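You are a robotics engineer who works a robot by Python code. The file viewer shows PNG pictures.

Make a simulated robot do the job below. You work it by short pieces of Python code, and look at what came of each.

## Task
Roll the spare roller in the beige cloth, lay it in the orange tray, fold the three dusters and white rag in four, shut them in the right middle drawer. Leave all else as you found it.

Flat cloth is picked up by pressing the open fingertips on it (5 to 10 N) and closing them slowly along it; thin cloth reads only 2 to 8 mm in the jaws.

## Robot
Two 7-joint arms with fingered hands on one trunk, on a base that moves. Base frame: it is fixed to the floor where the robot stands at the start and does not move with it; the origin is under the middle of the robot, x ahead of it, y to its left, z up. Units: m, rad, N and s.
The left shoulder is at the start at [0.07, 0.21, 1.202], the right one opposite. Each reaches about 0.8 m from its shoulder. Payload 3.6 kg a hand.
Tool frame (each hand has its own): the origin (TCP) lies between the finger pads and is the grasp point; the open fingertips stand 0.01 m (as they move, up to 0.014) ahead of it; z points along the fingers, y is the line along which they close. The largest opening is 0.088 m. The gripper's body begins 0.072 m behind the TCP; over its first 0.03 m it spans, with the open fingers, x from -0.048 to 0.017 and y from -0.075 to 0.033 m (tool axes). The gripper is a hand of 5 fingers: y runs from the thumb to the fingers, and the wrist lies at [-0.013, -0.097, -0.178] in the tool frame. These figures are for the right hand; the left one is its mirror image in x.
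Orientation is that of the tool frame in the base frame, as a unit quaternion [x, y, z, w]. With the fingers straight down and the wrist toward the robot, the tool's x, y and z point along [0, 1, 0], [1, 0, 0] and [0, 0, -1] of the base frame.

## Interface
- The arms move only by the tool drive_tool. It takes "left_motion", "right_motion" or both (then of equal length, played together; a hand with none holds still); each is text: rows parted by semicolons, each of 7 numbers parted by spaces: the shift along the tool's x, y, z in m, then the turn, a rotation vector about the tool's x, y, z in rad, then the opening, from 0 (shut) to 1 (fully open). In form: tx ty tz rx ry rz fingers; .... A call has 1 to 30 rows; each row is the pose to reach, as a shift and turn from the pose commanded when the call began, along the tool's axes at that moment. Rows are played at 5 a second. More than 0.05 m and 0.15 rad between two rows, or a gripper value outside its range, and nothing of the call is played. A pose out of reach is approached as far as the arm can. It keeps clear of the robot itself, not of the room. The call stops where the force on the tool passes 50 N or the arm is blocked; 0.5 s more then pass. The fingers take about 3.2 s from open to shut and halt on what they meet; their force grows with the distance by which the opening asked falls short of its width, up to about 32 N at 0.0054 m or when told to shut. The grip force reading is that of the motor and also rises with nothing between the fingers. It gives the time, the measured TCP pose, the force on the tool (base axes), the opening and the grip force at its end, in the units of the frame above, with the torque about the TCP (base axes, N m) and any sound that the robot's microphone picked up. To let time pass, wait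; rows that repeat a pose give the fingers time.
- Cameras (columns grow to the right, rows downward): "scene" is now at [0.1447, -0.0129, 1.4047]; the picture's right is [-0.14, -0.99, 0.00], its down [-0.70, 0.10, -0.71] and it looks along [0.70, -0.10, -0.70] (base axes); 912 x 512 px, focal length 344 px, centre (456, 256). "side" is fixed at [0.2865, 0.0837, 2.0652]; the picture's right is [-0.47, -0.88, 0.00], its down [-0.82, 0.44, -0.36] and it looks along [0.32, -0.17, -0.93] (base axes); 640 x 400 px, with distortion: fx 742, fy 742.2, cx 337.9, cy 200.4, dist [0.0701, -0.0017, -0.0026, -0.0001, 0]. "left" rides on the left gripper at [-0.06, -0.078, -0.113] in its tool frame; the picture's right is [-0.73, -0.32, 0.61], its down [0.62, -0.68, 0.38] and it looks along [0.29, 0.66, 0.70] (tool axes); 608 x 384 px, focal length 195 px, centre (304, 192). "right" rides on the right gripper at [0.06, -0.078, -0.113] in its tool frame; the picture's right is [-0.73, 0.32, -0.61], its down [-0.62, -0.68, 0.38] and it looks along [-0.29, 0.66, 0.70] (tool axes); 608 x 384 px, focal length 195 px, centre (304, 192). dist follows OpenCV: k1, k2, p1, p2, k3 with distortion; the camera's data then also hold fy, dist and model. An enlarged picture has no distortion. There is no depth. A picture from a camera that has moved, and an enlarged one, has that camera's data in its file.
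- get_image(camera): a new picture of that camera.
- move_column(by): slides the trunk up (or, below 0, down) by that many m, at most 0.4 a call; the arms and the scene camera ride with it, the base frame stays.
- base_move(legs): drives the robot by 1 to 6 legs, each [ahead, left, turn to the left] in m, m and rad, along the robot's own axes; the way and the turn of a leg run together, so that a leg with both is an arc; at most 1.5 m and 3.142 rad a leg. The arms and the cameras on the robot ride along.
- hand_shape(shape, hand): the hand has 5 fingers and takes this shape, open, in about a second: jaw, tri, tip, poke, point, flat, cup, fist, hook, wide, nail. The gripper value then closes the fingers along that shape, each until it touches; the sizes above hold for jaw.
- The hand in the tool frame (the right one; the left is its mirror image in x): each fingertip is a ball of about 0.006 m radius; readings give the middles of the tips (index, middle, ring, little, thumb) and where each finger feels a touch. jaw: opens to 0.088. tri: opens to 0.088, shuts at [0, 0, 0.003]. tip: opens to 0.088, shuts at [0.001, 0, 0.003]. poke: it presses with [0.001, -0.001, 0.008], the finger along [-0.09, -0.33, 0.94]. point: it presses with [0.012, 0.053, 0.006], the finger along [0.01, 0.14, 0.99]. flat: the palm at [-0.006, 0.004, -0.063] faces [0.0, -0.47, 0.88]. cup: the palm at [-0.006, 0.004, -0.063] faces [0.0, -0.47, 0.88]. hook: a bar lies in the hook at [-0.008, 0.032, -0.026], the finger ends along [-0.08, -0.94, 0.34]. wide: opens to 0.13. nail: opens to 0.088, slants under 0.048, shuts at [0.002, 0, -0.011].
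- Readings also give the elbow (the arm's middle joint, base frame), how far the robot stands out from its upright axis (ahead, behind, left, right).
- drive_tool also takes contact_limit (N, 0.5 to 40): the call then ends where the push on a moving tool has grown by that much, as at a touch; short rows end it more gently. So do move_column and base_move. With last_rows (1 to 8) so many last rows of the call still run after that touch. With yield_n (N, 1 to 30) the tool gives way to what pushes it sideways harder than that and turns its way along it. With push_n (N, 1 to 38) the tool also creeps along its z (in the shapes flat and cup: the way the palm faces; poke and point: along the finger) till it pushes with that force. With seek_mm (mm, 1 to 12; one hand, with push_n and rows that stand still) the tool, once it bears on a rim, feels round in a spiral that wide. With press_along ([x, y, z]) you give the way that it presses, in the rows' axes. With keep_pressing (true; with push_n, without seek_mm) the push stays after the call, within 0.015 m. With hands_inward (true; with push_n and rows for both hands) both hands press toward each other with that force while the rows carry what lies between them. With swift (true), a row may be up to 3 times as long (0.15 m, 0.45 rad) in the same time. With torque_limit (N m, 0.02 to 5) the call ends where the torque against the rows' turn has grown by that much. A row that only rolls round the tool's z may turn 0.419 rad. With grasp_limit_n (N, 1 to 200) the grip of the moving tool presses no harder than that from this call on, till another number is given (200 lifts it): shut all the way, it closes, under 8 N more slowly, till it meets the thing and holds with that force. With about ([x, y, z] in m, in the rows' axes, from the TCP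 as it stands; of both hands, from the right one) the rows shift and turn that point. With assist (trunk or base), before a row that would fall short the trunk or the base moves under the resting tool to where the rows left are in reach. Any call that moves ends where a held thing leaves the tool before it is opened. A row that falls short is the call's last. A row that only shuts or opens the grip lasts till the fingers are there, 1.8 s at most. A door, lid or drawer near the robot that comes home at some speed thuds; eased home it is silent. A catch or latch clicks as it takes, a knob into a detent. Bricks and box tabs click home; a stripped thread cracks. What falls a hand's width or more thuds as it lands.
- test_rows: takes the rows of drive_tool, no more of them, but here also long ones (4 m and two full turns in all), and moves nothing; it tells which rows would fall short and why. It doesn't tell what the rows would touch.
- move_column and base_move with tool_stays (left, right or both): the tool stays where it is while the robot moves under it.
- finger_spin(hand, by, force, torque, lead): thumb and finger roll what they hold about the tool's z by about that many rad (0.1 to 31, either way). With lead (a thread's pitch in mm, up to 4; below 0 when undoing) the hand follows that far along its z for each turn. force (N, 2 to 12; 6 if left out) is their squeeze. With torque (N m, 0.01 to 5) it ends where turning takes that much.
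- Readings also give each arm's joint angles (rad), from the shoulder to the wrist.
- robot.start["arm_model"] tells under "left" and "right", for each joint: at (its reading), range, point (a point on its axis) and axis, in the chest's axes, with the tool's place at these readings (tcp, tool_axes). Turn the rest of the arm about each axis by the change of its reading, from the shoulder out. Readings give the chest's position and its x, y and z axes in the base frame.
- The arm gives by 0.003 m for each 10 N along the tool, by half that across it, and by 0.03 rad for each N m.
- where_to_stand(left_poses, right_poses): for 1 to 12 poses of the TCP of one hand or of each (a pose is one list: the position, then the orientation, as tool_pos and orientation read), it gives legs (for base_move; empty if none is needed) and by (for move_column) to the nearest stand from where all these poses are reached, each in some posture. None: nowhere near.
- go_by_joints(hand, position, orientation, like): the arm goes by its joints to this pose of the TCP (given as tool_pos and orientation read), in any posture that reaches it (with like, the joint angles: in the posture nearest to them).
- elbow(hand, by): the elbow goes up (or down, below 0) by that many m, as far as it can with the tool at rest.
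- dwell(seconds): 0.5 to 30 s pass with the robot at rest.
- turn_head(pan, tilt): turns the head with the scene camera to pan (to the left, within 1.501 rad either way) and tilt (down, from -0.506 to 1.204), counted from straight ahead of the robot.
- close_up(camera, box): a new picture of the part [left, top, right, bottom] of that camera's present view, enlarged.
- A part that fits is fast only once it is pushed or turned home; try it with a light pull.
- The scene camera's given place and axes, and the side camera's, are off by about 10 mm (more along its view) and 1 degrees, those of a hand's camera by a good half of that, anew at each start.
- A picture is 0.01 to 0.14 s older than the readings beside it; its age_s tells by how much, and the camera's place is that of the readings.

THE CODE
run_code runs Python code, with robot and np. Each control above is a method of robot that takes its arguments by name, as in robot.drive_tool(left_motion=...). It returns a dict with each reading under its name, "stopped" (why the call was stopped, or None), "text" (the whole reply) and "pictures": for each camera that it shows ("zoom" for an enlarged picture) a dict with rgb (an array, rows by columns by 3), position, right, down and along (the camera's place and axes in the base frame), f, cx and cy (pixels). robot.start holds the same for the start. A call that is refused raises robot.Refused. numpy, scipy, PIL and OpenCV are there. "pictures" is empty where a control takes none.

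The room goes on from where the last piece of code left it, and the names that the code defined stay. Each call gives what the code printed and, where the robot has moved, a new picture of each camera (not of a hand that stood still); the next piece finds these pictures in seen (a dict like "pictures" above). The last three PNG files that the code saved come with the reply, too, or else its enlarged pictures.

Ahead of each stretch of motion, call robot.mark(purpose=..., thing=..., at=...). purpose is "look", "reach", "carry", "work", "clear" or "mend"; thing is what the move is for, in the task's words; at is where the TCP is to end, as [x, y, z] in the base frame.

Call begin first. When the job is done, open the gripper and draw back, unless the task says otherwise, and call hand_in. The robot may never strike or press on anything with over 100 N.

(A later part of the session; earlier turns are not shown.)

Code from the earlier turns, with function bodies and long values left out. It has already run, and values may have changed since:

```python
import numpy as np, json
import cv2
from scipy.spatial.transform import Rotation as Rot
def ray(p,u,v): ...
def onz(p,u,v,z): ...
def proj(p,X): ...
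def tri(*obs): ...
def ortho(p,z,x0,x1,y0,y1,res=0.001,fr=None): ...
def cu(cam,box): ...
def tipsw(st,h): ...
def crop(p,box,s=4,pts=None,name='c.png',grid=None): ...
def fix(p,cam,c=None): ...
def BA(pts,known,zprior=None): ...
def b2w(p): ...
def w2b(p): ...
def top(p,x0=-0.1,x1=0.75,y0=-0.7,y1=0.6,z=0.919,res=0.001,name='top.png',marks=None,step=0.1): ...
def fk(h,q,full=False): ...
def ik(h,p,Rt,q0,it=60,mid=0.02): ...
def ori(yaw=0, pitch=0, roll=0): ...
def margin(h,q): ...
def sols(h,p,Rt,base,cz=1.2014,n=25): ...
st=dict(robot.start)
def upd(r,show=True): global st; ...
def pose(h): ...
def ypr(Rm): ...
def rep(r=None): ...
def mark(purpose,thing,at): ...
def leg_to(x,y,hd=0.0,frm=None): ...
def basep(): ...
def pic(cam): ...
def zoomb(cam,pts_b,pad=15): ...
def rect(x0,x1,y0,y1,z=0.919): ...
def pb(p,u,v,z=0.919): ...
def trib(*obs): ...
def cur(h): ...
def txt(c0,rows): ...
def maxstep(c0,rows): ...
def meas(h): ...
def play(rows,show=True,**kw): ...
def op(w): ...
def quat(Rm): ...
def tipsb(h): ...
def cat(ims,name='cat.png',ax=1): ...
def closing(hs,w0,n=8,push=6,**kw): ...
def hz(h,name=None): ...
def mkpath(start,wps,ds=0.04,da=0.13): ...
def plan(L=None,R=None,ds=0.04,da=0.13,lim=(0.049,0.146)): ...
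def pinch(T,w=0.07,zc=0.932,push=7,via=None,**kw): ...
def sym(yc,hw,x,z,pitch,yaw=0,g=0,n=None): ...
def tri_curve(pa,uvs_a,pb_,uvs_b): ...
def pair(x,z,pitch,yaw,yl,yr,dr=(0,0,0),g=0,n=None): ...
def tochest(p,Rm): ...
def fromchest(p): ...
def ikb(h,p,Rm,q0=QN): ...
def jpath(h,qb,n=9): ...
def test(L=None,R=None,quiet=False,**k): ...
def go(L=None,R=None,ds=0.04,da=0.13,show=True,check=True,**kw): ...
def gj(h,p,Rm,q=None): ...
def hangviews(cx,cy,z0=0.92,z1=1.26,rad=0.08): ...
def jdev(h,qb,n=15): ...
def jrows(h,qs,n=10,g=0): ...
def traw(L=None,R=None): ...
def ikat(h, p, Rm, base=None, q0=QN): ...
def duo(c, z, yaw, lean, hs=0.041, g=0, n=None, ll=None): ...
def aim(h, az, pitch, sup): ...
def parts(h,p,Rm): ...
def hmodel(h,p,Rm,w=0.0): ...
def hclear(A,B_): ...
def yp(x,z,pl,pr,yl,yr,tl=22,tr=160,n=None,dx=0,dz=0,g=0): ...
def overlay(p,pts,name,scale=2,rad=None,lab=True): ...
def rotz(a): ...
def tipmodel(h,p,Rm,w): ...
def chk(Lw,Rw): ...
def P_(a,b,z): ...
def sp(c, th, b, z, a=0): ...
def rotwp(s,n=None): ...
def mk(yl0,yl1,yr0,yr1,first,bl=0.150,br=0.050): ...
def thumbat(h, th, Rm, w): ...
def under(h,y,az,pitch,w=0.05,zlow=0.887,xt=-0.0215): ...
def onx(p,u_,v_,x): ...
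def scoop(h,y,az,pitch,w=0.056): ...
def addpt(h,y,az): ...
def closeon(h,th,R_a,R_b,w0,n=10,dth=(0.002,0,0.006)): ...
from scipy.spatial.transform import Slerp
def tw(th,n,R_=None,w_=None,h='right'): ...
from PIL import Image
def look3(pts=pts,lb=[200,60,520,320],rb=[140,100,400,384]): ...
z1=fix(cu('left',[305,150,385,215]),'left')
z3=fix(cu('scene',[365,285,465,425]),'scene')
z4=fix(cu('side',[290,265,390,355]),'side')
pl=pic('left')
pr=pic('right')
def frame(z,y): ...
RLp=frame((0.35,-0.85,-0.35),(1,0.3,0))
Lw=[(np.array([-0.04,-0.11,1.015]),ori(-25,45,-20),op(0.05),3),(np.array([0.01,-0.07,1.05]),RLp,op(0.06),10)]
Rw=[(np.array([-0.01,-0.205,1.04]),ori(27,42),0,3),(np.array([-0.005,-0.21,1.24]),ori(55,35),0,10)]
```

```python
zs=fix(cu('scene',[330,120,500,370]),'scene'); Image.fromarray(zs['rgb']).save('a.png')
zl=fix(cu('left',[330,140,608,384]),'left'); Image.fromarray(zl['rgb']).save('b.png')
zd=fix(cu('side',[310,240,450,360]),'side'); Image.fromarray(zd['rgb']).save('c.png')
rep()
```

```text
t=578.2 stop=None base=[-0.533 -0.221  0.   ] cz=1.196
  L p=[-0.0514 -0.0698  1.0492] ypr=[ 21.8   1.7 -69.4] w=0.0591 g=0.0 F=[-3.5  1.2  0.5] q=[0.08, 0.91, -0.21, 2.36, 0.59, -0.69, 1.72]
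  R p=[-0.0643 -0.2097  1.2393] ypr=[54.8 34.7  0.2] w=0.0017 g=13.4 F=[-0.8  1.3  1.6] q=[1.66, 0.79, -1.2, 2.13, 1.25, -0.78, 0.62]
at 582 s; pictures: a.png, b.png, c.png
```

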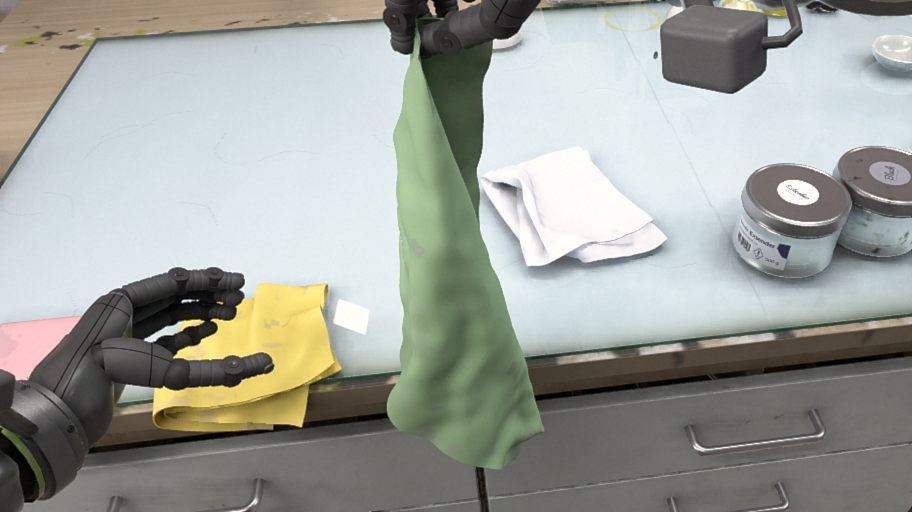

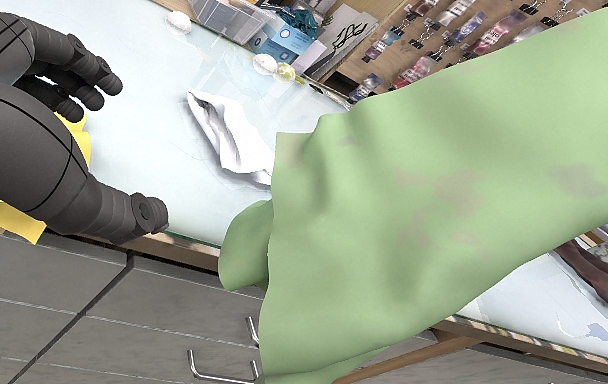

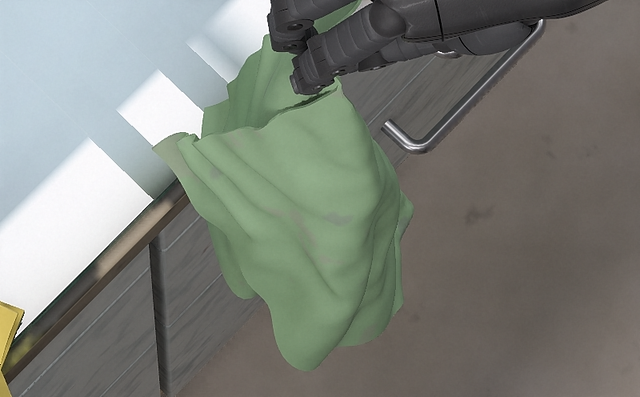

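```python
import time
zs=fix(cu('scene',[330,120,500,370]),'scene'); Image.fromarray(zs['rgb']).save('a.png')
zl=fix(cu('left',[330,140,608,384]),'left'); pr=pic('right'); Image.fromarray(np.hstack([zl['rgb'],pr['rgb']])).save('b.png')
zd=fix(cu('side',[310,240,450,360]),'side'); Image.fromarray(zd['rgb']).save('c.png')
```

```text
at 582 s; pictures: a.png, b.png, c.png
```

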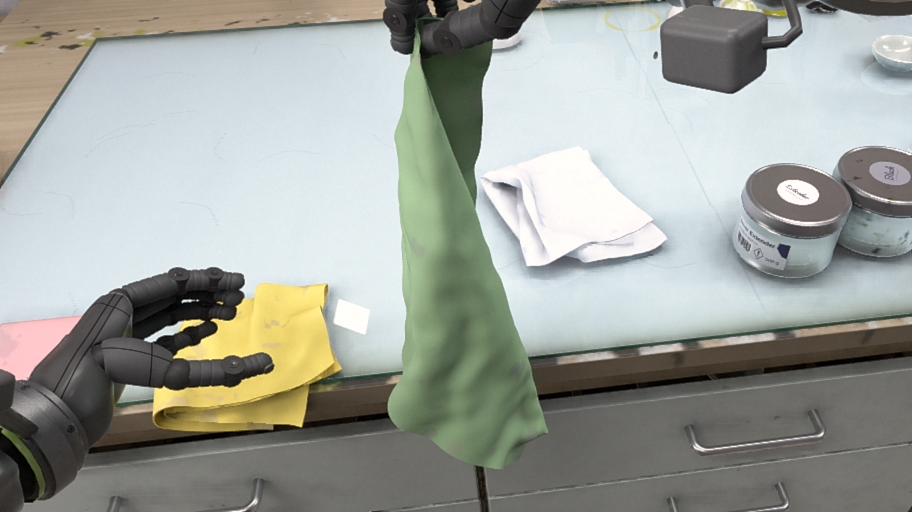

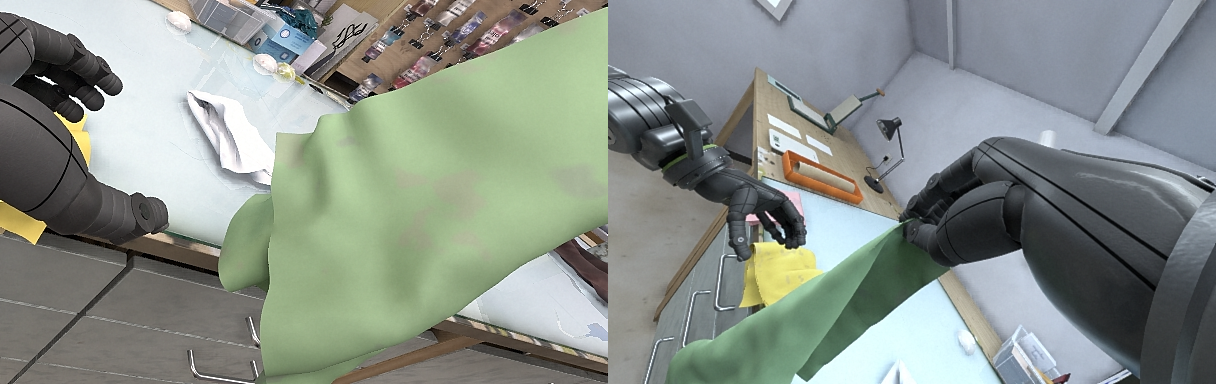

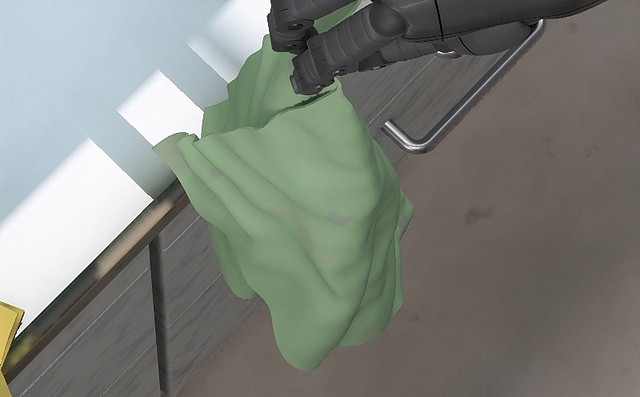

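```python
print('c1',trib((zl,276,132),(zd,152,148)))
print('bump',trib((zl,322,114),(zd,180,140)))
print('e1',trib((zl,311,134),(zd,183,132)))
for uv in [(zl,273,200),(zl,268,270),(zl,259,330),(zl,262,375)]:
    print(uv[1:], [ (trib(uv,(zd,)+q)[0].round(3),trib(uv,(zd,)+q)[1][0]) for q in [(175,180),(195,210),(215,230),(245,275),(268,305),(280,355),(310,372)]])
```

```text
c1 (array([-0.0101, -0.1755,  1.0649]), [0.0004, 0.0004])
bump (array([-0.0209, -0.1802,  1.0936]), [0.0013, 0.0013])
e1 (array([-0.0176, -0.1876,  1.0779]), [0.0004, 0.0004])
(273, 200) [(array([-0.029, -0.183,  1.032]), 0.009), (array([-0.041, -0.176,  1.039]), 0.0038), (array([-0.05 , -0.172,  1.044]), 0.001), (array([-0.068, -0.161,  1.055]), 0.0086), (array([-0.08 , -0.154,  1.062]), 0.0141), (array([-0.096, -0.138,  1.075]), 0.0176), (array([-0.104, -0.137,  1.079]), 0.024)]
(268, 270) [(array([-0.038, -0.194,  0.997]), 0.025), (array([-0.049, -0.187,  1.004]), 0.0185), (array([-0.057, -0.184,  1.008]), 0.013), (array([-0.073, -0.173,  1.02 ]), 0.0038), (array([-0.084, -0.167,  1.028]), 0.0028), (array([-0.1  , -0.15 ,  1.044]), 0.0081), (array([-0.108, -0.149,  1.047]), 0.015)]
(259, 330) [(array([-0.048, -0.198,  0.974]), 0.0384), (array([-0.058, -0.192,  0.98 ]), 0.0312), (array([-0.065, -0.19 ,  0.982]), 0.0251), (array([-0.08 , -0.181,  0.992]), 0.0147), (array([-0.091, -0.175,  0.999]), 0.0073), (array([-0.105, -0.158,  1.017]), 0.0005), (array([-0.112, -0.159,  1.019]), 0.0068)]
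(262, 375) [(array([-0.06 , -0.193,  0.977]), 0.0483), (array([-0.069, -0.189,  0.979]), 0.0407), (array([-0.075, -0.189,  0.979]), 0.0344), (array([-0.089, -0.181,  0.986]), 0.0233), (array([-0.098, -0.177,  0.99 ]), 0.0155), (array([-0.111, -0.161,  1.007]), 0.0077), (array([-0.118, -0.163,  1.006]), 0.0003)]
at 582 s; pictures: none, as the robot has not moved
```

```python
for az,pt in ((110,30),(125,30),(125,20),(140,25)):
    Rw=[(np.array([-0.07,-0.215,1.255]),ori(az,pt),0)]
    print(az,pt,test(None,Rw))
for a in (-75,-90,-105,-115):
    z=np.array([np.cos(np.radians(a)),np.sin(np.radians(a)),-0.27]); y=np.array([-np.sin(np.radians(a)),np.cos(np.radians(a)),0])
    Rm=frame(z,y); p=np.array([-0.085,-0.17,1.10])
    print(a,test([(p-0.07*Rm[:,2],Rm,op(0.06)),(p,Rm,op(0.06))],None))
```

```text
8 rows: every row is in reach
110 30 True
11 rows: right hand would fall short: row 11 (row 11: joint 5, 6 at its end (1 is at the shoulder); short by 0.003 m and 0.087 rad; the last pose is in reach with the trunk moved by 0.1 m; with assist the robot looks for a place from which the rows are in reach)
125 30 False
11 rows: right hand would fall short: row 11 (row 11: joint 5, 6 at its end (1 is at the shoulder); short by 0.003 m and 0.105 rad; the last pose is in reach with the trunk moved by 0.1 m; with assist the robot looks for a place from which the rows are in reach)
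125 20 False
13 rows: right hand would fall short: row 10, 11, 12, 13 (row 10: joint 5, 6 at its end (1 is at the shoulder); short by 0.002 m and 0.087 rad; no clear posture reaches the last pose from here; it does with the base 0.1 m ahead and 0.0 to the left and the trunk moved by 0.15; it does with the tool turned by [0.436, -0.192, -0.227] rad about the base axes; with assist the robot looks for a place from which the rows are in reach)
140 25 False
5 rows: left hand would fall short: row 3, 4 (row 3: joint 4 at its end (1 is at the shoulder); short by 0.017 m and 0.017 rad; another posture of the arm reaches the last pose; with assist the robot looks for a place from which the rows are in reach)
-75 False
6 rows: every row is in reach
-90 True
9 rows: every row is in reach
-105 True
10 rows: every row is in reach
-115 True
at 582 s; pictures: scene, side
```

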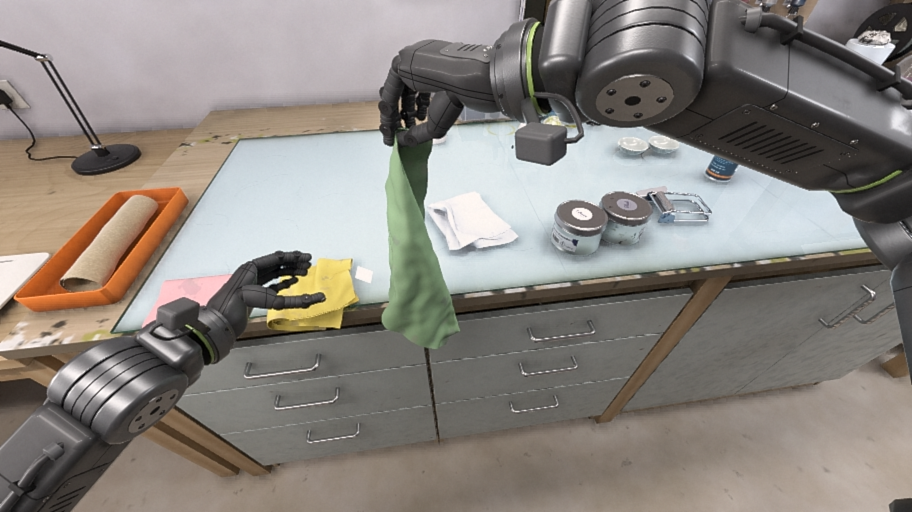

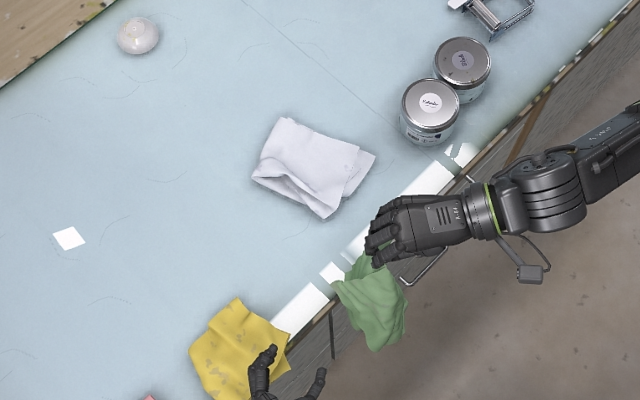

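```python
def hs(a,dz=-0.27):
    z=np.array([np.cos(np.radians(a)),np.sin(np.radians(a)),dz]); y=np.array([-np.sin(np.radians(a)),np.cos(np.radians(a)),0]); return frame(z,y)
Rw=[(np.array([-0.066,-0.211,1.243]),ori(61,34),0,2),(np.array([-0.069,-0.214,1.252]),ori(108,30),0,8),(np.array([-0.07,-0.215,1.255]),ori(114,30),0,3)]
pL,RL=pose('left')
Lw=[(pL+np.array([0.002,0,0.004]),RL,op(0.06),2),(np.array([-0.045,-0.08,1.105]),hs(-104),op(0.07),8),(np.array([-0.045,-0.085,1.115]),hs(-110),op(0.07),3)]
print(test(Lw,Rw),chk(Lw,Rw))
mark('mend','green duster',Lw[-1][0])
r=go(Lw,Rw)
time.sleep(2.5)
def look4(sb=[330,120,500,370],lb=[230,100,608,384],db=[290,230,450,380]):
    zs=fix(cu('scene',sb),'scene'); Image.fromarray(zs['rgb']).save('a.png')
    zl=fix(cu('left',lb),'left'); pr=pic('right'); Image.fromarray(np.hstack([zl['rgb'],pr['rgb']])).save('b.png')
    zd=fix(cu('side',db),'side'); Image.fromarray(zd['rgb']).save('c.png'); return zs,zl,pr,zd
zs,zl,pr,zd=look4()
```

```text
13 rows: every row is in reach
True (13, np.float64(0.193), np.float64(0.237), np.float64(0.164), 12)
t=586.1 stop=None base=[-0.533 -0.221  0.   ] cz=1.195
  L p=[-0.0464 -0.0849  1.1156] ypr=[-20.    0.3 -74.9] w=0.0683 g=0.0 F=[-3.2  2.4  0.3] q=[0.63, 0.93, -0.44, 1.85, 2.08, -0.93, 0.52]
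  R p=[-0.0712 -0.2154  1.2549] ypr=[114.   30.1  -0. ] w=0.0017 g=14.2 F=[-0.6  0.3 -0.2] q=[1.62, 0.46, -1.09, 1.34, 2.5, -1.41, -0.94]
  | left joints allow a turn about the tool's z of: [1.222, -1.745] | right joints allow a turn about the tool's z of: [2.967, 0.0]
at 586 s; pictures: scene, right, left, side, a.png, b.png, c.png
```

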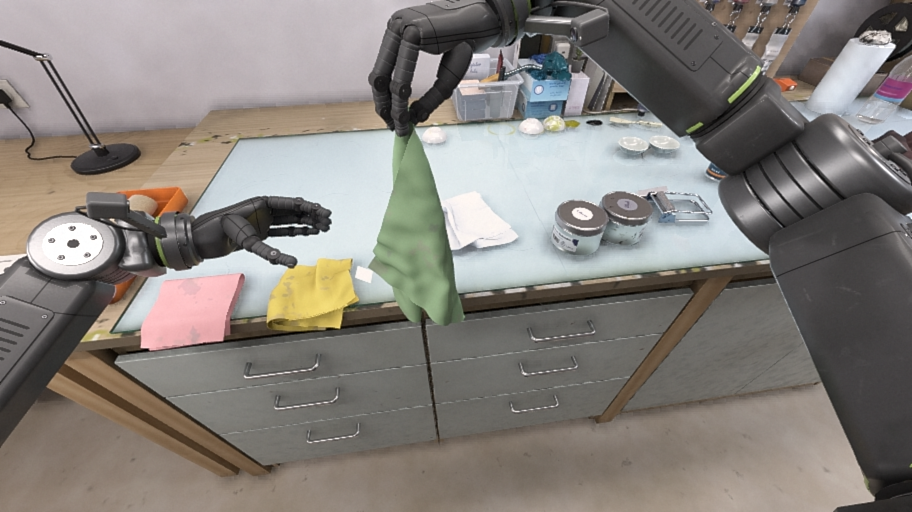

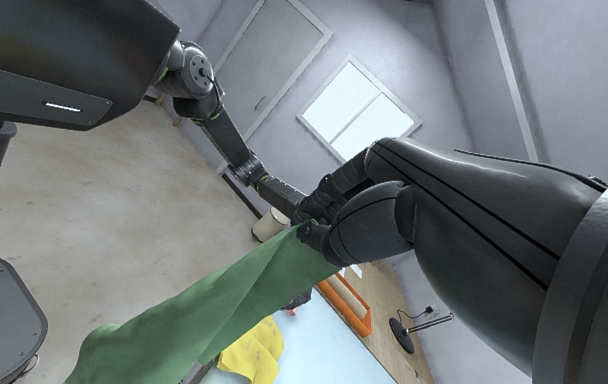

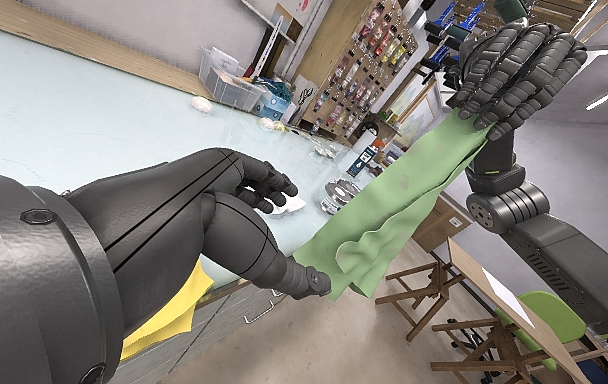

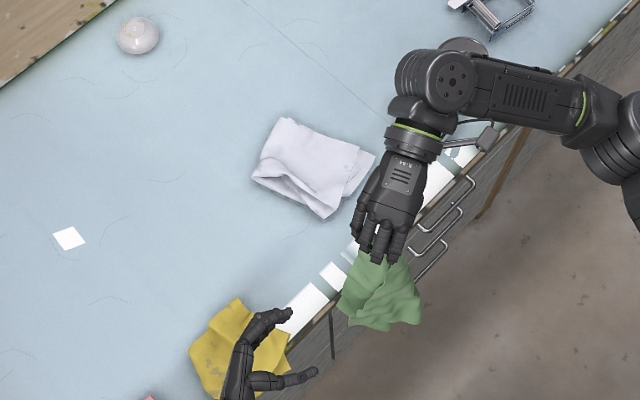

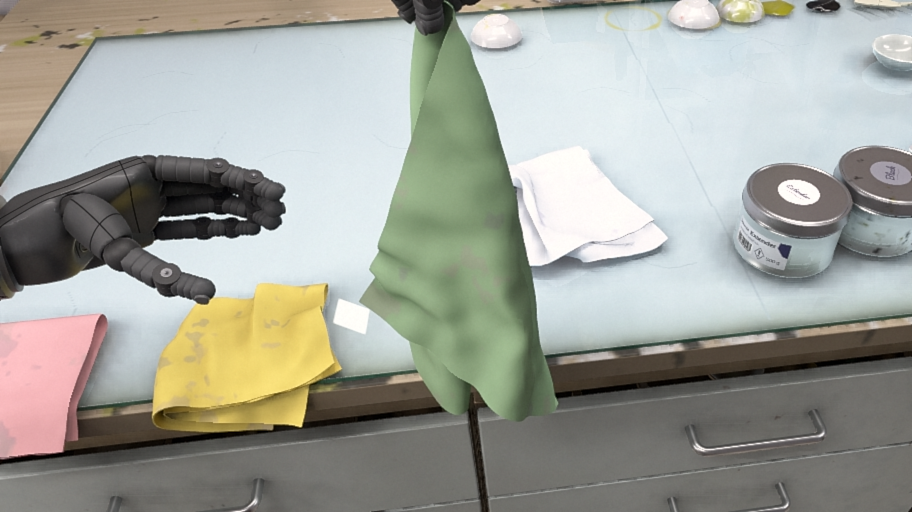

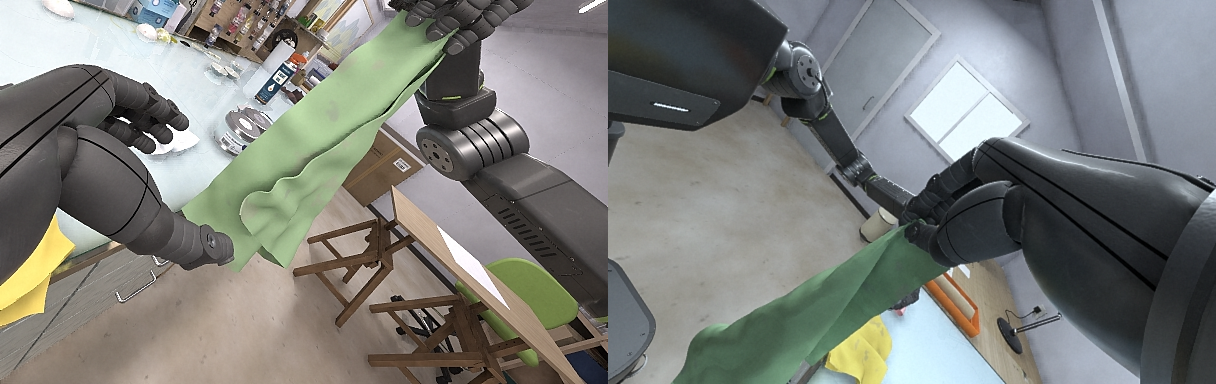

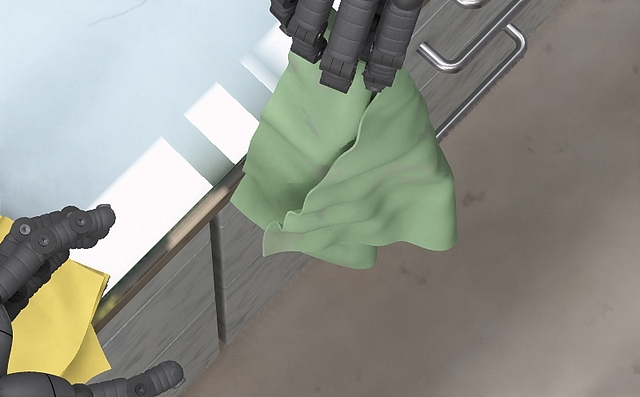

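```python
zs,zl,pr,zd=look4(sb=[340,200,440,330],lb=[280,170,440,310],db=[320,270,420,350])
```

```text
at 586 s; pictures: a.png, b.png, c.png
```

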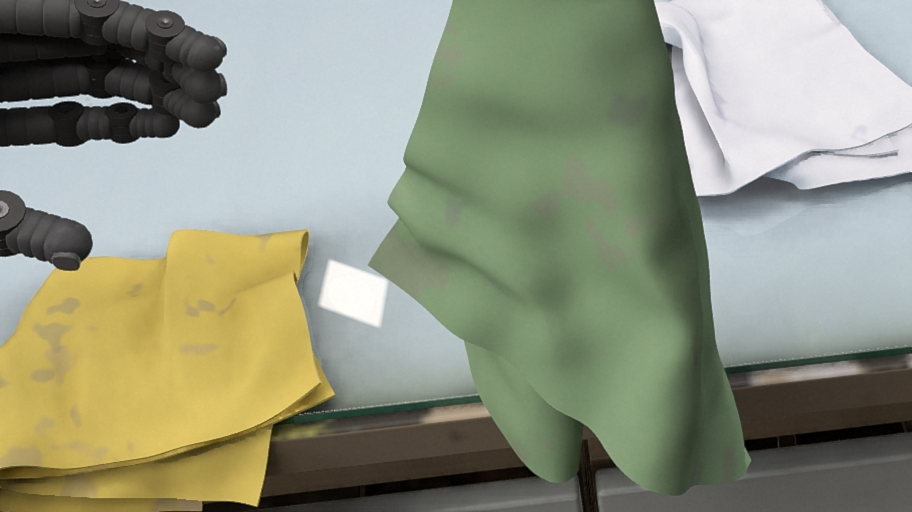

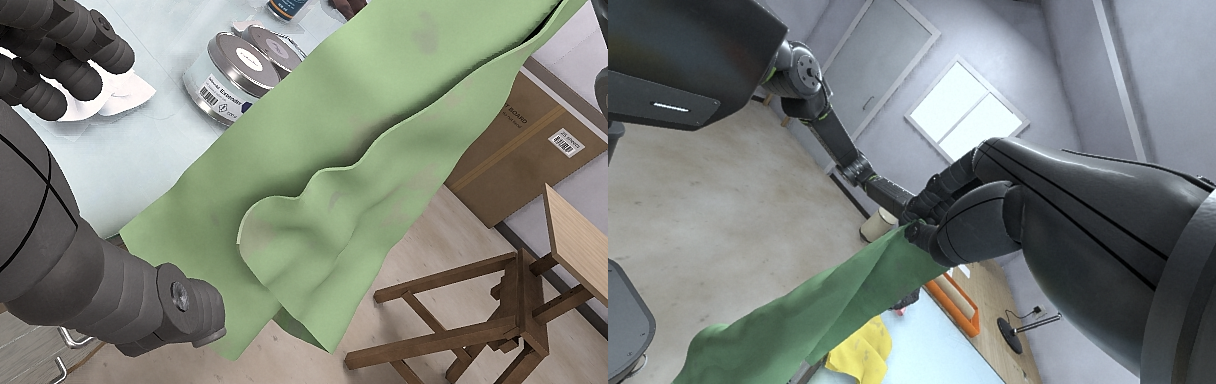

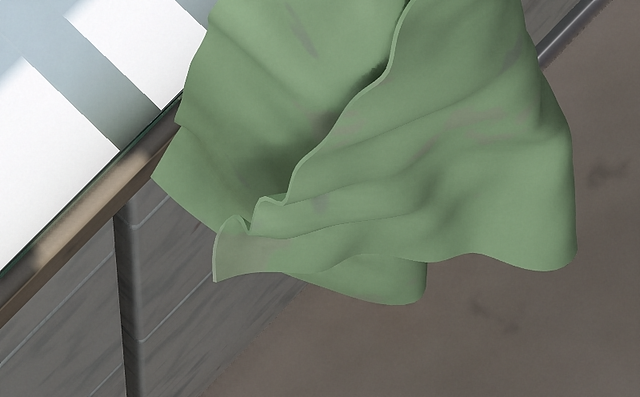

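```python
c1,e=trib((zl,238,244),(zd,215,281),(zs,369,264)); print('c1',c1,e)
print('c3',trib((zl,119,233),(zd,152,178)))
E=tri_curve(zl,[(247,208),(270,196),(298,198),(314,175),(330,168),(353,165),(390,124),(440,97),(490,58)],zd,[(217,235),(232,217),(247,228),(252,232),(258,203),(268,198),(283,202),(297,165),(325,138),(355,97),(385,72),(398,22)])
print(E.round(4))
print('low edge',tri_curve(zs,[(410,297),(465,340),(520,370)],zd,[(215,281),(250,273),(290,272),(325,270),(370,253),(420,262)]).round(4))
print('far edge',tri_curve(zl,[(170,190),(230,130),(290,65)],zd,[(152,178),(180,125),(177,112),(190,70),(215,10)]).round(4))
```

```text
c1 [-0.073  -0.1505  1.0805] [0.0002, 0.0004, 0.0003]
c3 (array([-0.0299, -0.1694,  1.014 ]), [0.0002, 0.0002])
[[-0.064  -0.1627  1.0864  0.    ]
 [-0.0672 -0.1569  1.1013  0.    ]
 [-0.0738 -0.1622  1.1071  0.    ]
 [-0.0653 -0.2295  1.0873  0.    ]
 [-0.0736 -0.1589  1.1262  0.    ]
 [-0.0779 -0.1577  1.1337  0.    ]
 [-0.0761 -0.1541  1.1538  0.    ]
 [-0.0799 -0.1512  1.1711  0.    ]
 [-0.0807 -0.1482  1.1886  0.    ]]
low edge [[-0.0774 -0.1615  1.0679  0.    ]
 [-0.0899 -0.1776  1.0584  0.    ]
 [-0.0964 -0.1938  1.0484  0.    ]]
far edge [[-0.0313 -0.1795  1.0477  0.    ]
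 [-0.0336 -0.1757  1.096   0.    ]
 [-0.029  -0.1937  1.1297  0.0007]]
at 586 s; pictures: none, as the robot has not moved
```

```python
Rg=hs(-106,-0.33); pg=np.array([-0.078,-0.172,1.095])
Lw=[(pg-0.045*Rg[:,2],Rg,op(0.045),3),(pg,Rg,op(0.04),4)]
print(test(Lw,None))
mark('reach','green duster corner',pg)
r=go(Lw,None)
zs,zl,pr,zd=look4(sb=[340,200,440,330],lb=[240,150,400,300],db=[320,270,420,350])
print(tipsb('left').round(4))
```

```text
7 rows: every row is in reach
True
t=588.2 stop=None base=[-0.533 -0.221  0.   ] cz=1.195
  L p=[-0.078  -0.1717  1.0949] ypr=[-16.   -0.1 -71.5] w=0.0400 g=0.0 F=[-2.8  2.3 -0.3] q=[0.68, 0.91, -0.68, 2.11, 1.64, -0.66, 0.93]
  R p=[-0.0711 -0.2157  1.2549] ypr=[114.   30.1  -0. ] w=0.0017 g=14.3 F=[-1.   0.4  0.1] q=[1.62, 0.46, -1.09, 1.34, 2.5, -1.41, -0.94]
  | left joints allow a turn about the tool's z of: [1.745, -2.269]
[[-0.0552 -0.1845  1.0986]
 [-0.0532 -0.1789  1.0851]
 [-0.0505 -0.1721  1.0728]
 [-0.0452 -0.1596  1.0646]
 [-0.1034 -0.1684  1.0936]]
at 589 s; pictures: scene, left, side, a.png, b.png, c.png
```

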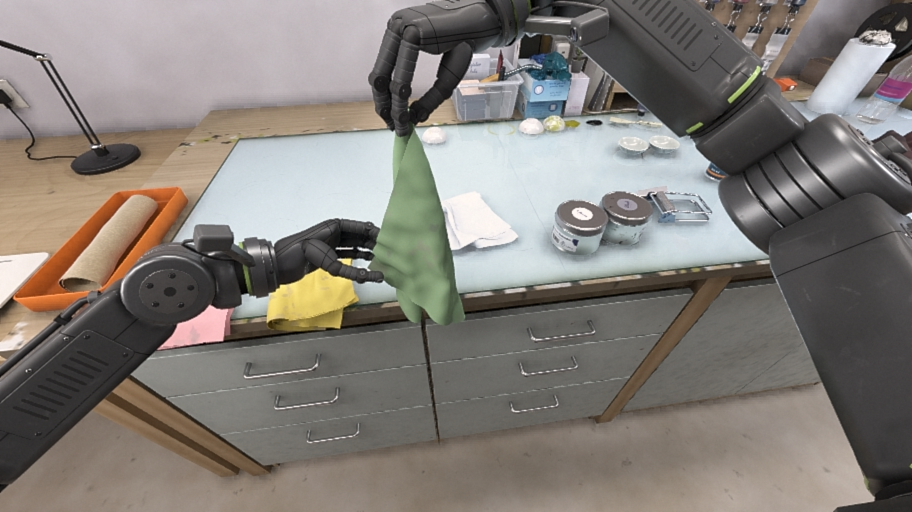

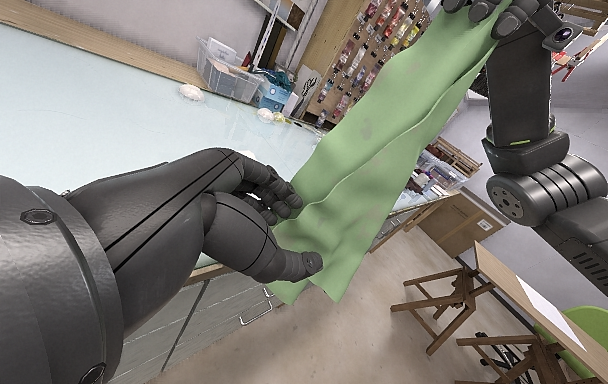

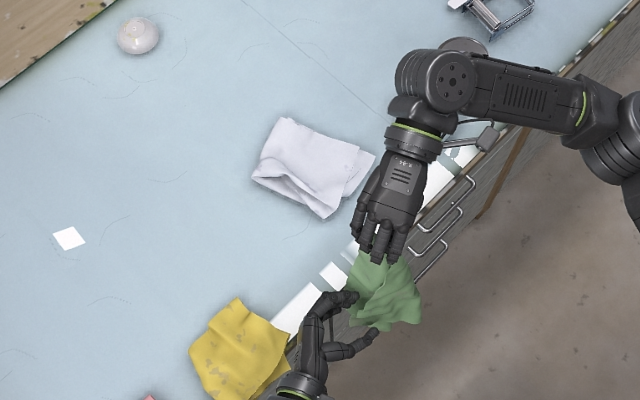

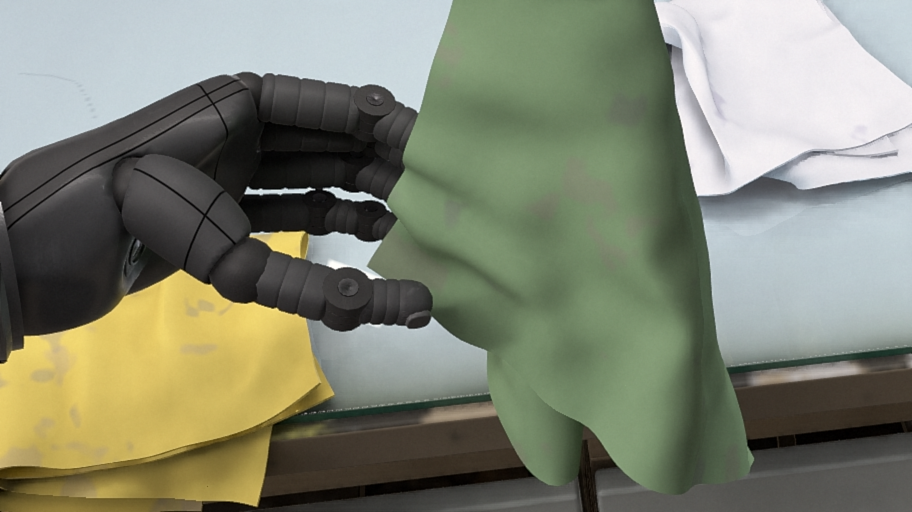

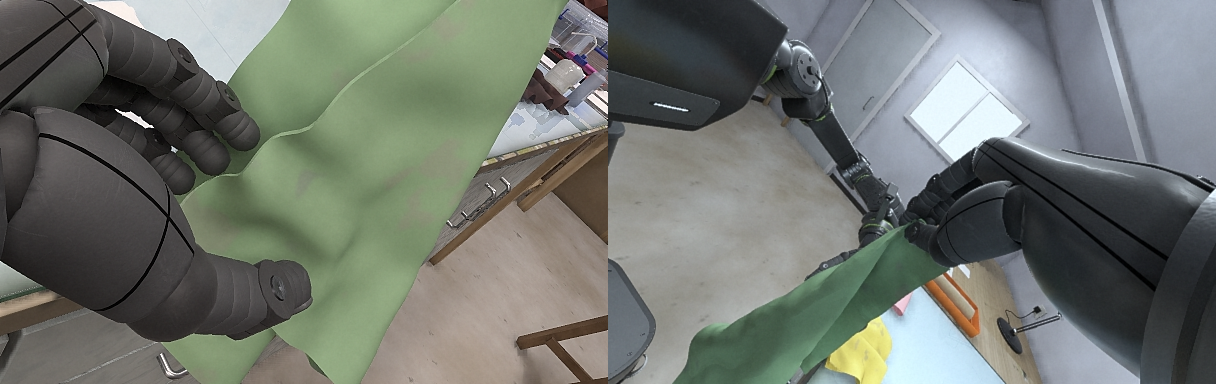

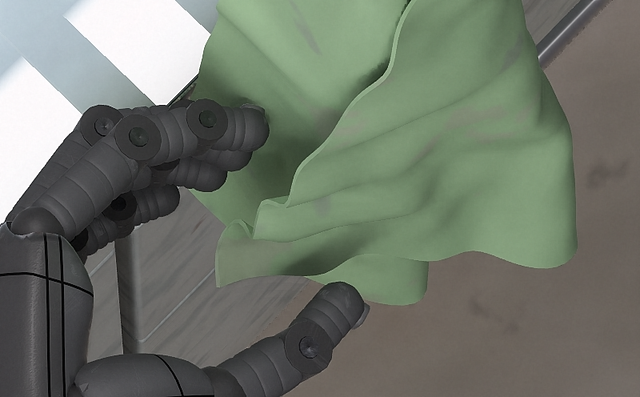

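```python
pL,RL=pose('left')
mark('work','green duster corner',pL)
r=go([(pL+np.array([0.001,-0.001,0]),RL,0,6)],None,check=False)
pL,RL=pose('left'); pR,RR=pose('right')
SL=Slerp([0,1],Rot.from_matrix([RL,ori(-8,30)])); SR=Slerp([0,1],Rot.from_matrix([RR,ori(18,30)]))
pR1=np.array([-0.06,-0.255,1.215]); d0=pL-pR; a0=np.arctan2(d0[2],d0[1]); Lw=[];Rw=[]
n=14
for i in range(1,n+1):
    s=i/n; s=0.5*s+0.5*s*s*(3-2*s); pr_=pR+(pR1-pR)*s; a=a0*(1-s); d=0.164-0.012*np.sin(np.pi*s)
    Rw.append((pr_,SR(s).as_matrix(),0)); Lw.append((pr_+np.array([d0[0]*(1-s),d*np.cos(a),d*np.sin(a)]),SL(s).as_matrix(),0))
print(test(Lw,Rw),chk(Lw,Rw))
zs,zl,pr,zd=look4(sb=[340,200,440,330],lb=[240,150,400,300],db=[320,270,420,350])
```

```text
t=592.9 stop=None base=[-0.533 -0.221  0.   ] cz=1.195
  L p=[-0.0768 -0.1727  1.0946] ypr=[-16.   -0.1 -71.5] w=0.0000 g=14.8 F=[-3.5  2.2 -0.2] q=[0.69, 0.91, -0.68, 2.1, 1.64, -0.66, 0.93]
  R p=[-0.0711 -0.2156  1.2549] ypr=[114.   30.1  -0. ] w=0.0017 g=13.9 F=[-1.   0.3 -0.2] q=[1.62, 0.46, -1.09, 1.34, 2.5, -1.41, -0.94]
  | left joints allow a turn about the tool's z of: [1.745, -2.269]
20 rows: every row is in reach
True (20, np.float64(0.152), np.float64(0.164), np.float64(0.06), 19)
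at 594 s; pictures: scene, left, side, a.png, b.png, c.png
```

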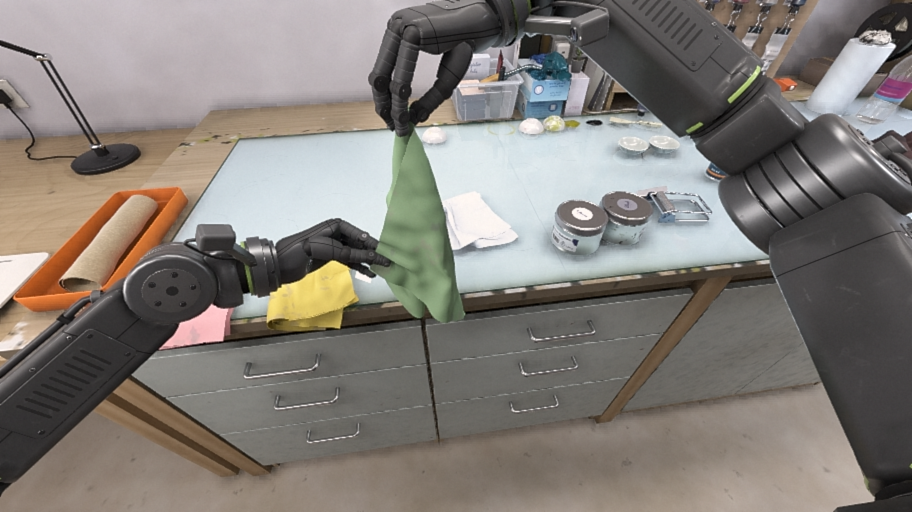

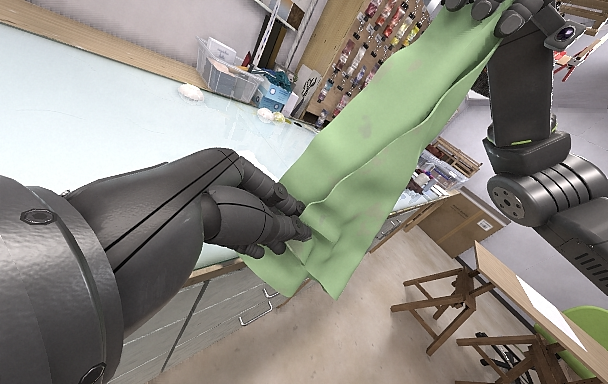

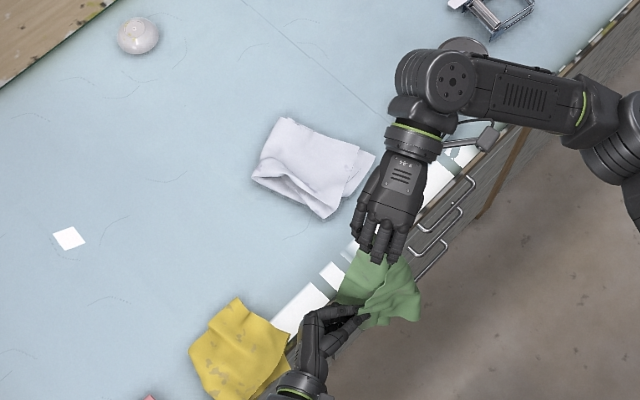

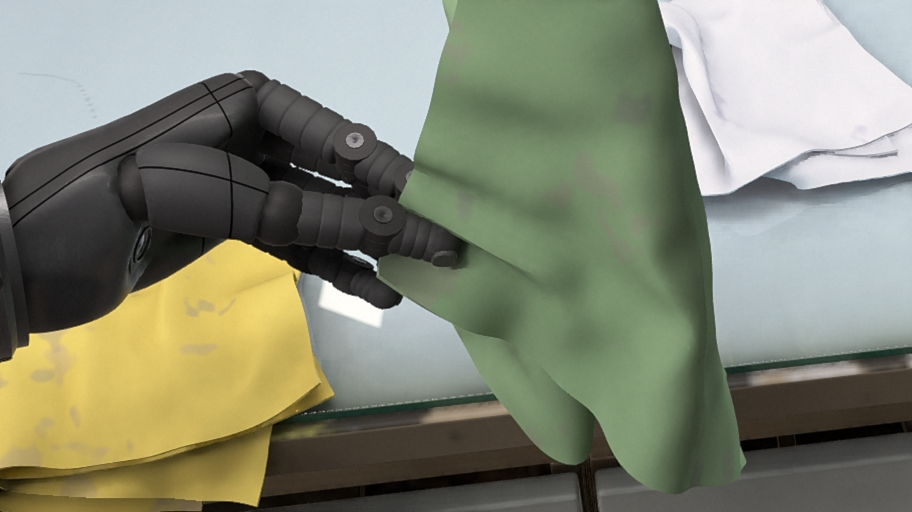

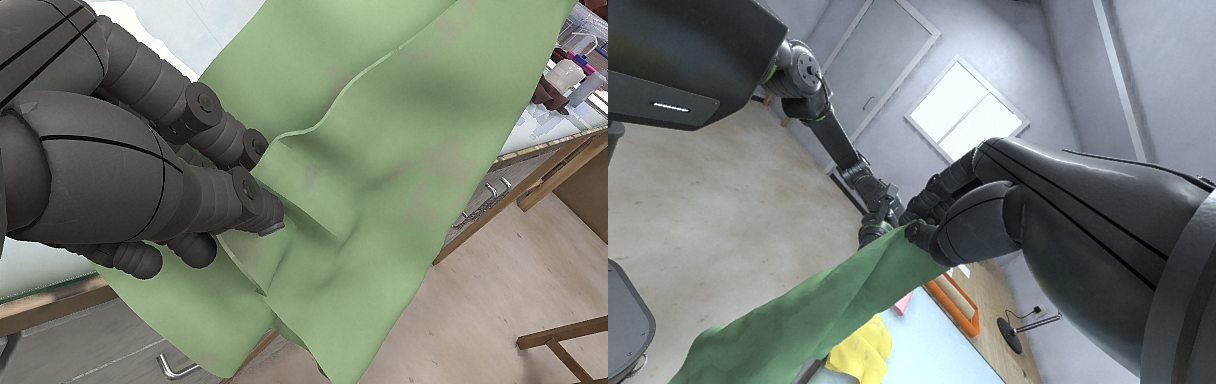

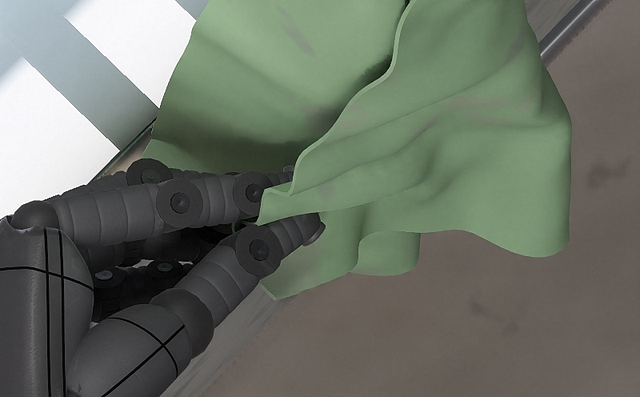

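```python
mark('work','green duster',Lw[-1][0])
r=go(Lw,Rw,check=False)
zs,zl,pr,zd=look4(sb=[250,100,520,370],lb=[230,100,608,384],db=[270,230,470,400])
```

```text
t=599.0 stop=None base=[-0.534 -0.221  0.   ] cz=1.195
  L p=[-0.0599 -0.0912  1.2151] ypr=[-7.9 30.  -0.5] w=0.0000 g=13.6 F=[-0.4 -0.1 -0.2] q=[1.92, 0.98, -1.42, 2.4, 0.9, -1.41, 1.35]
  R p=[-0.0604 -0.256   1.2148] ypr=[18.  30.   0.1] w=0.0014 g=14.3 F=[-1.3  0.8  1.8] q=[2.1, 0.73, -1.62, 2.31, 0.9, -1.26, 1.48]
  | left joints allow a turn about the tool's z of: [2.967, -2.094] | right joints allow a turn about the tool's z of: [2.443, -2.793]
at 600 s; pictures: scene, right, left, side, a.png, b.png, c.png
```

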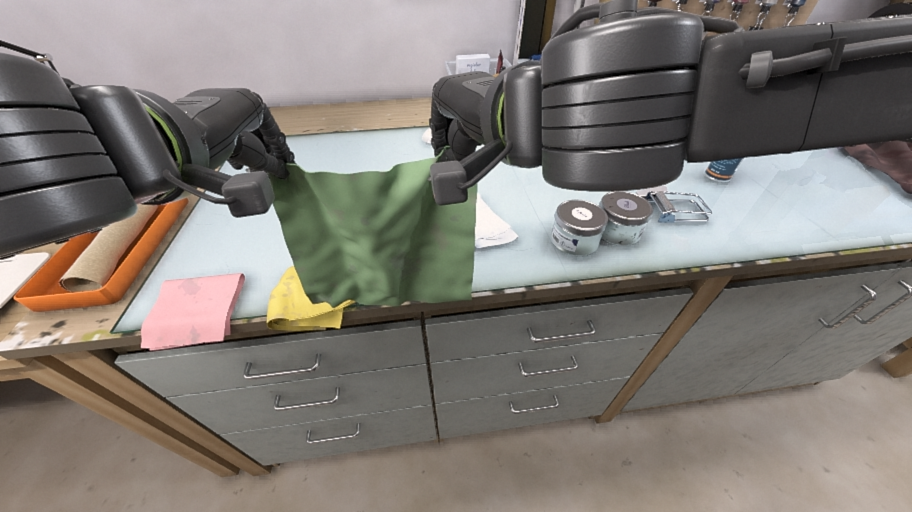

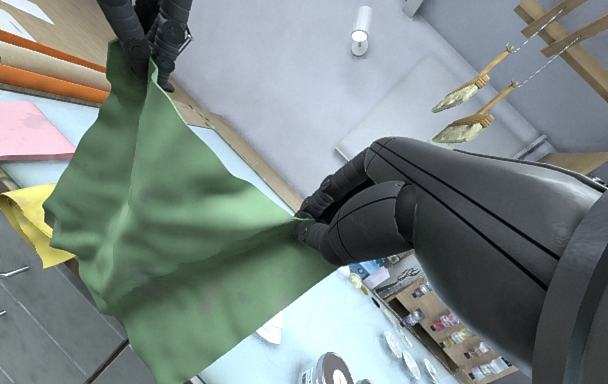

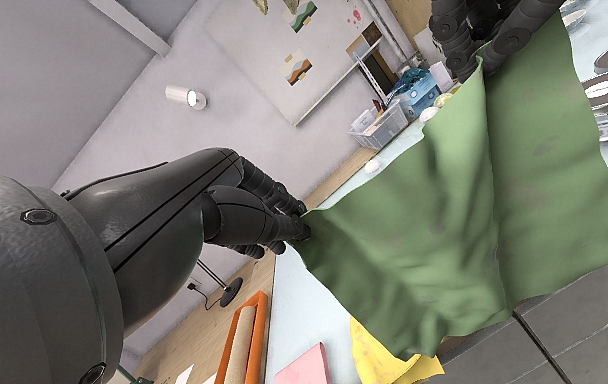

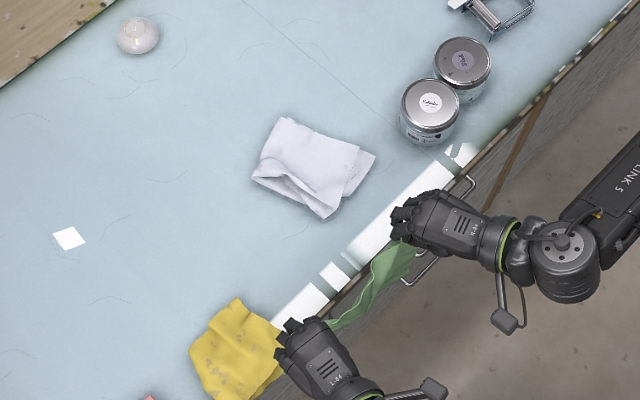

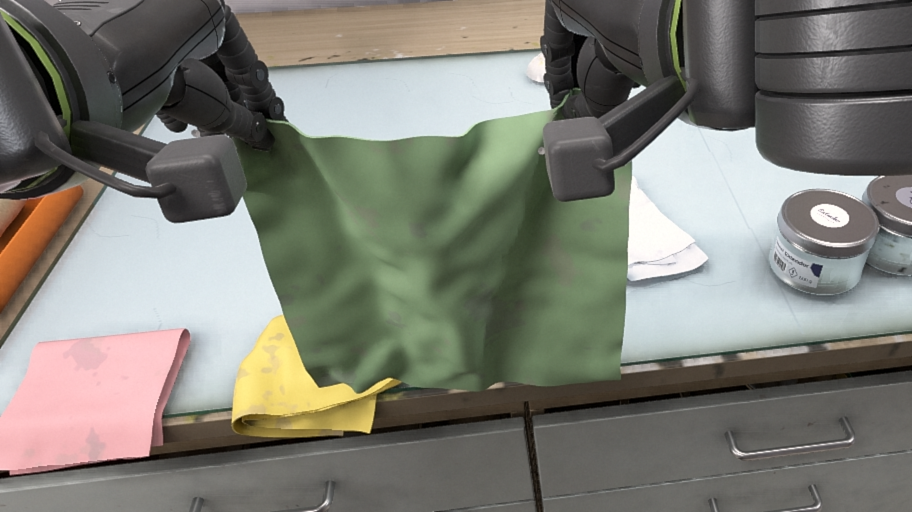

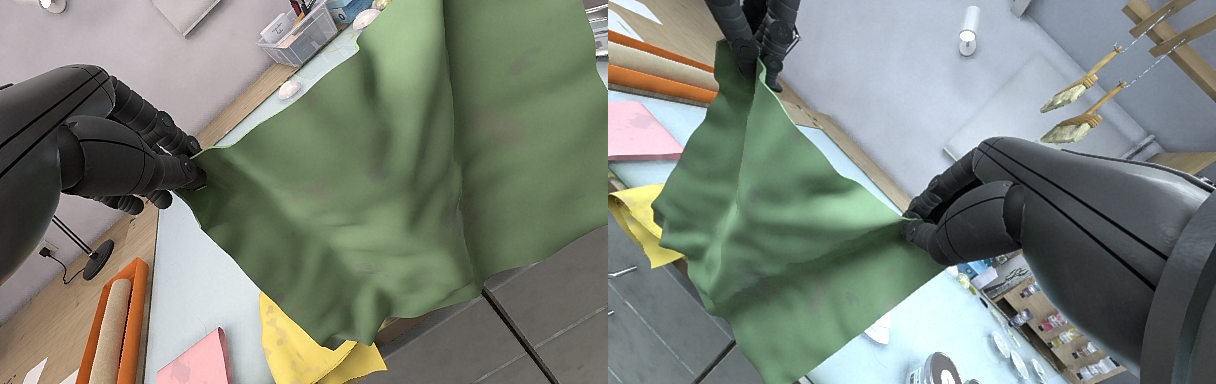

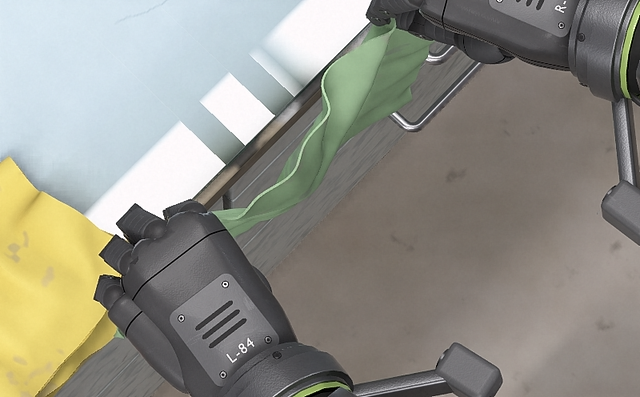

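```python
zs,zl,pr,zd=look4(sb=[250,100,520,370],lb=[230,100,608,384],db=[270,230,470,400])
E=tri_curve(zs,[(275,121),(290,125),(310,136),(350,136),(385,140),(420,136),(462,135),(480,121),(520,114),(555,108),(570,93)],zd,[(213,212),(245,208),(280,178),(300,160),(305,140),(322,118),(330,105),(325,75),(345,55),(375,38),(393,25)])
print(E.round(4), np.linalg.norm(np.diff(E[:,:3],axis=0),axis=1).sum())
print('BL',trib((zs,303,372),(pr,43,205)),trib((zs,303,372),(zl,308,346)))
print('BR',trib((zs,620,378),(zd,411,98)))
print(tipsb('left').round(4),tipsb('right').round(4))
```

```text
[[-0.0695 -0.1092  1.2267  0.0041]
 [-0.0675 -0.1122  1.2217  0.0016]
 [-0.0714 -0.1195  1.2163  0.    ]
 [-0.0776 -0.1403  1.2181  0.0001]
 [-0.0787 -0.157   1.2151  0.0001]
 [-0.0727 -0.1736  1.2123  0.    ]
 [-0.0696 -0.1945  1.2091  0.0001]
 [-0.0575 -0.2044  1.2096  0.0001]
 [-0.0576 -0.226   1.2119  0.0001]
 [-0.0636 -0.2447  1.2172  0.    ]
 [-0.065  -0.2497  1.2249  0.0033]] 0.16101048021641795
BL (array([-0.0437, -0.0458,  1.0057]), [0.0012, 0.0012]) (array([-0.0173, -0.0298,  0.9734]), [0.0024, 0.0024])
BR (array([-0.0673, -0.2868,  0.9837]), [0.0018, 0.0018])
[[-0.0555 -0.0999  1.2139]
 [-0.0568 -0.0813  1.2123]
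 [-0.0572 -0.069   1.2128]
 [-0.0596 -0.0542  1.2224]
 [-0.0592 -0.0932  1.2115]] [[-0.0552 -0.2496  1.2137]
 [-0.0528 -0.2633  1.2147]
 [-0.0527 -0.2778  1.2142]
 [-0.0529 -0.2904  1.2239]
 [-0.0612 -0.2556  1.2136]]
at 600 s; pictures: a.png, b.png, c.png
```

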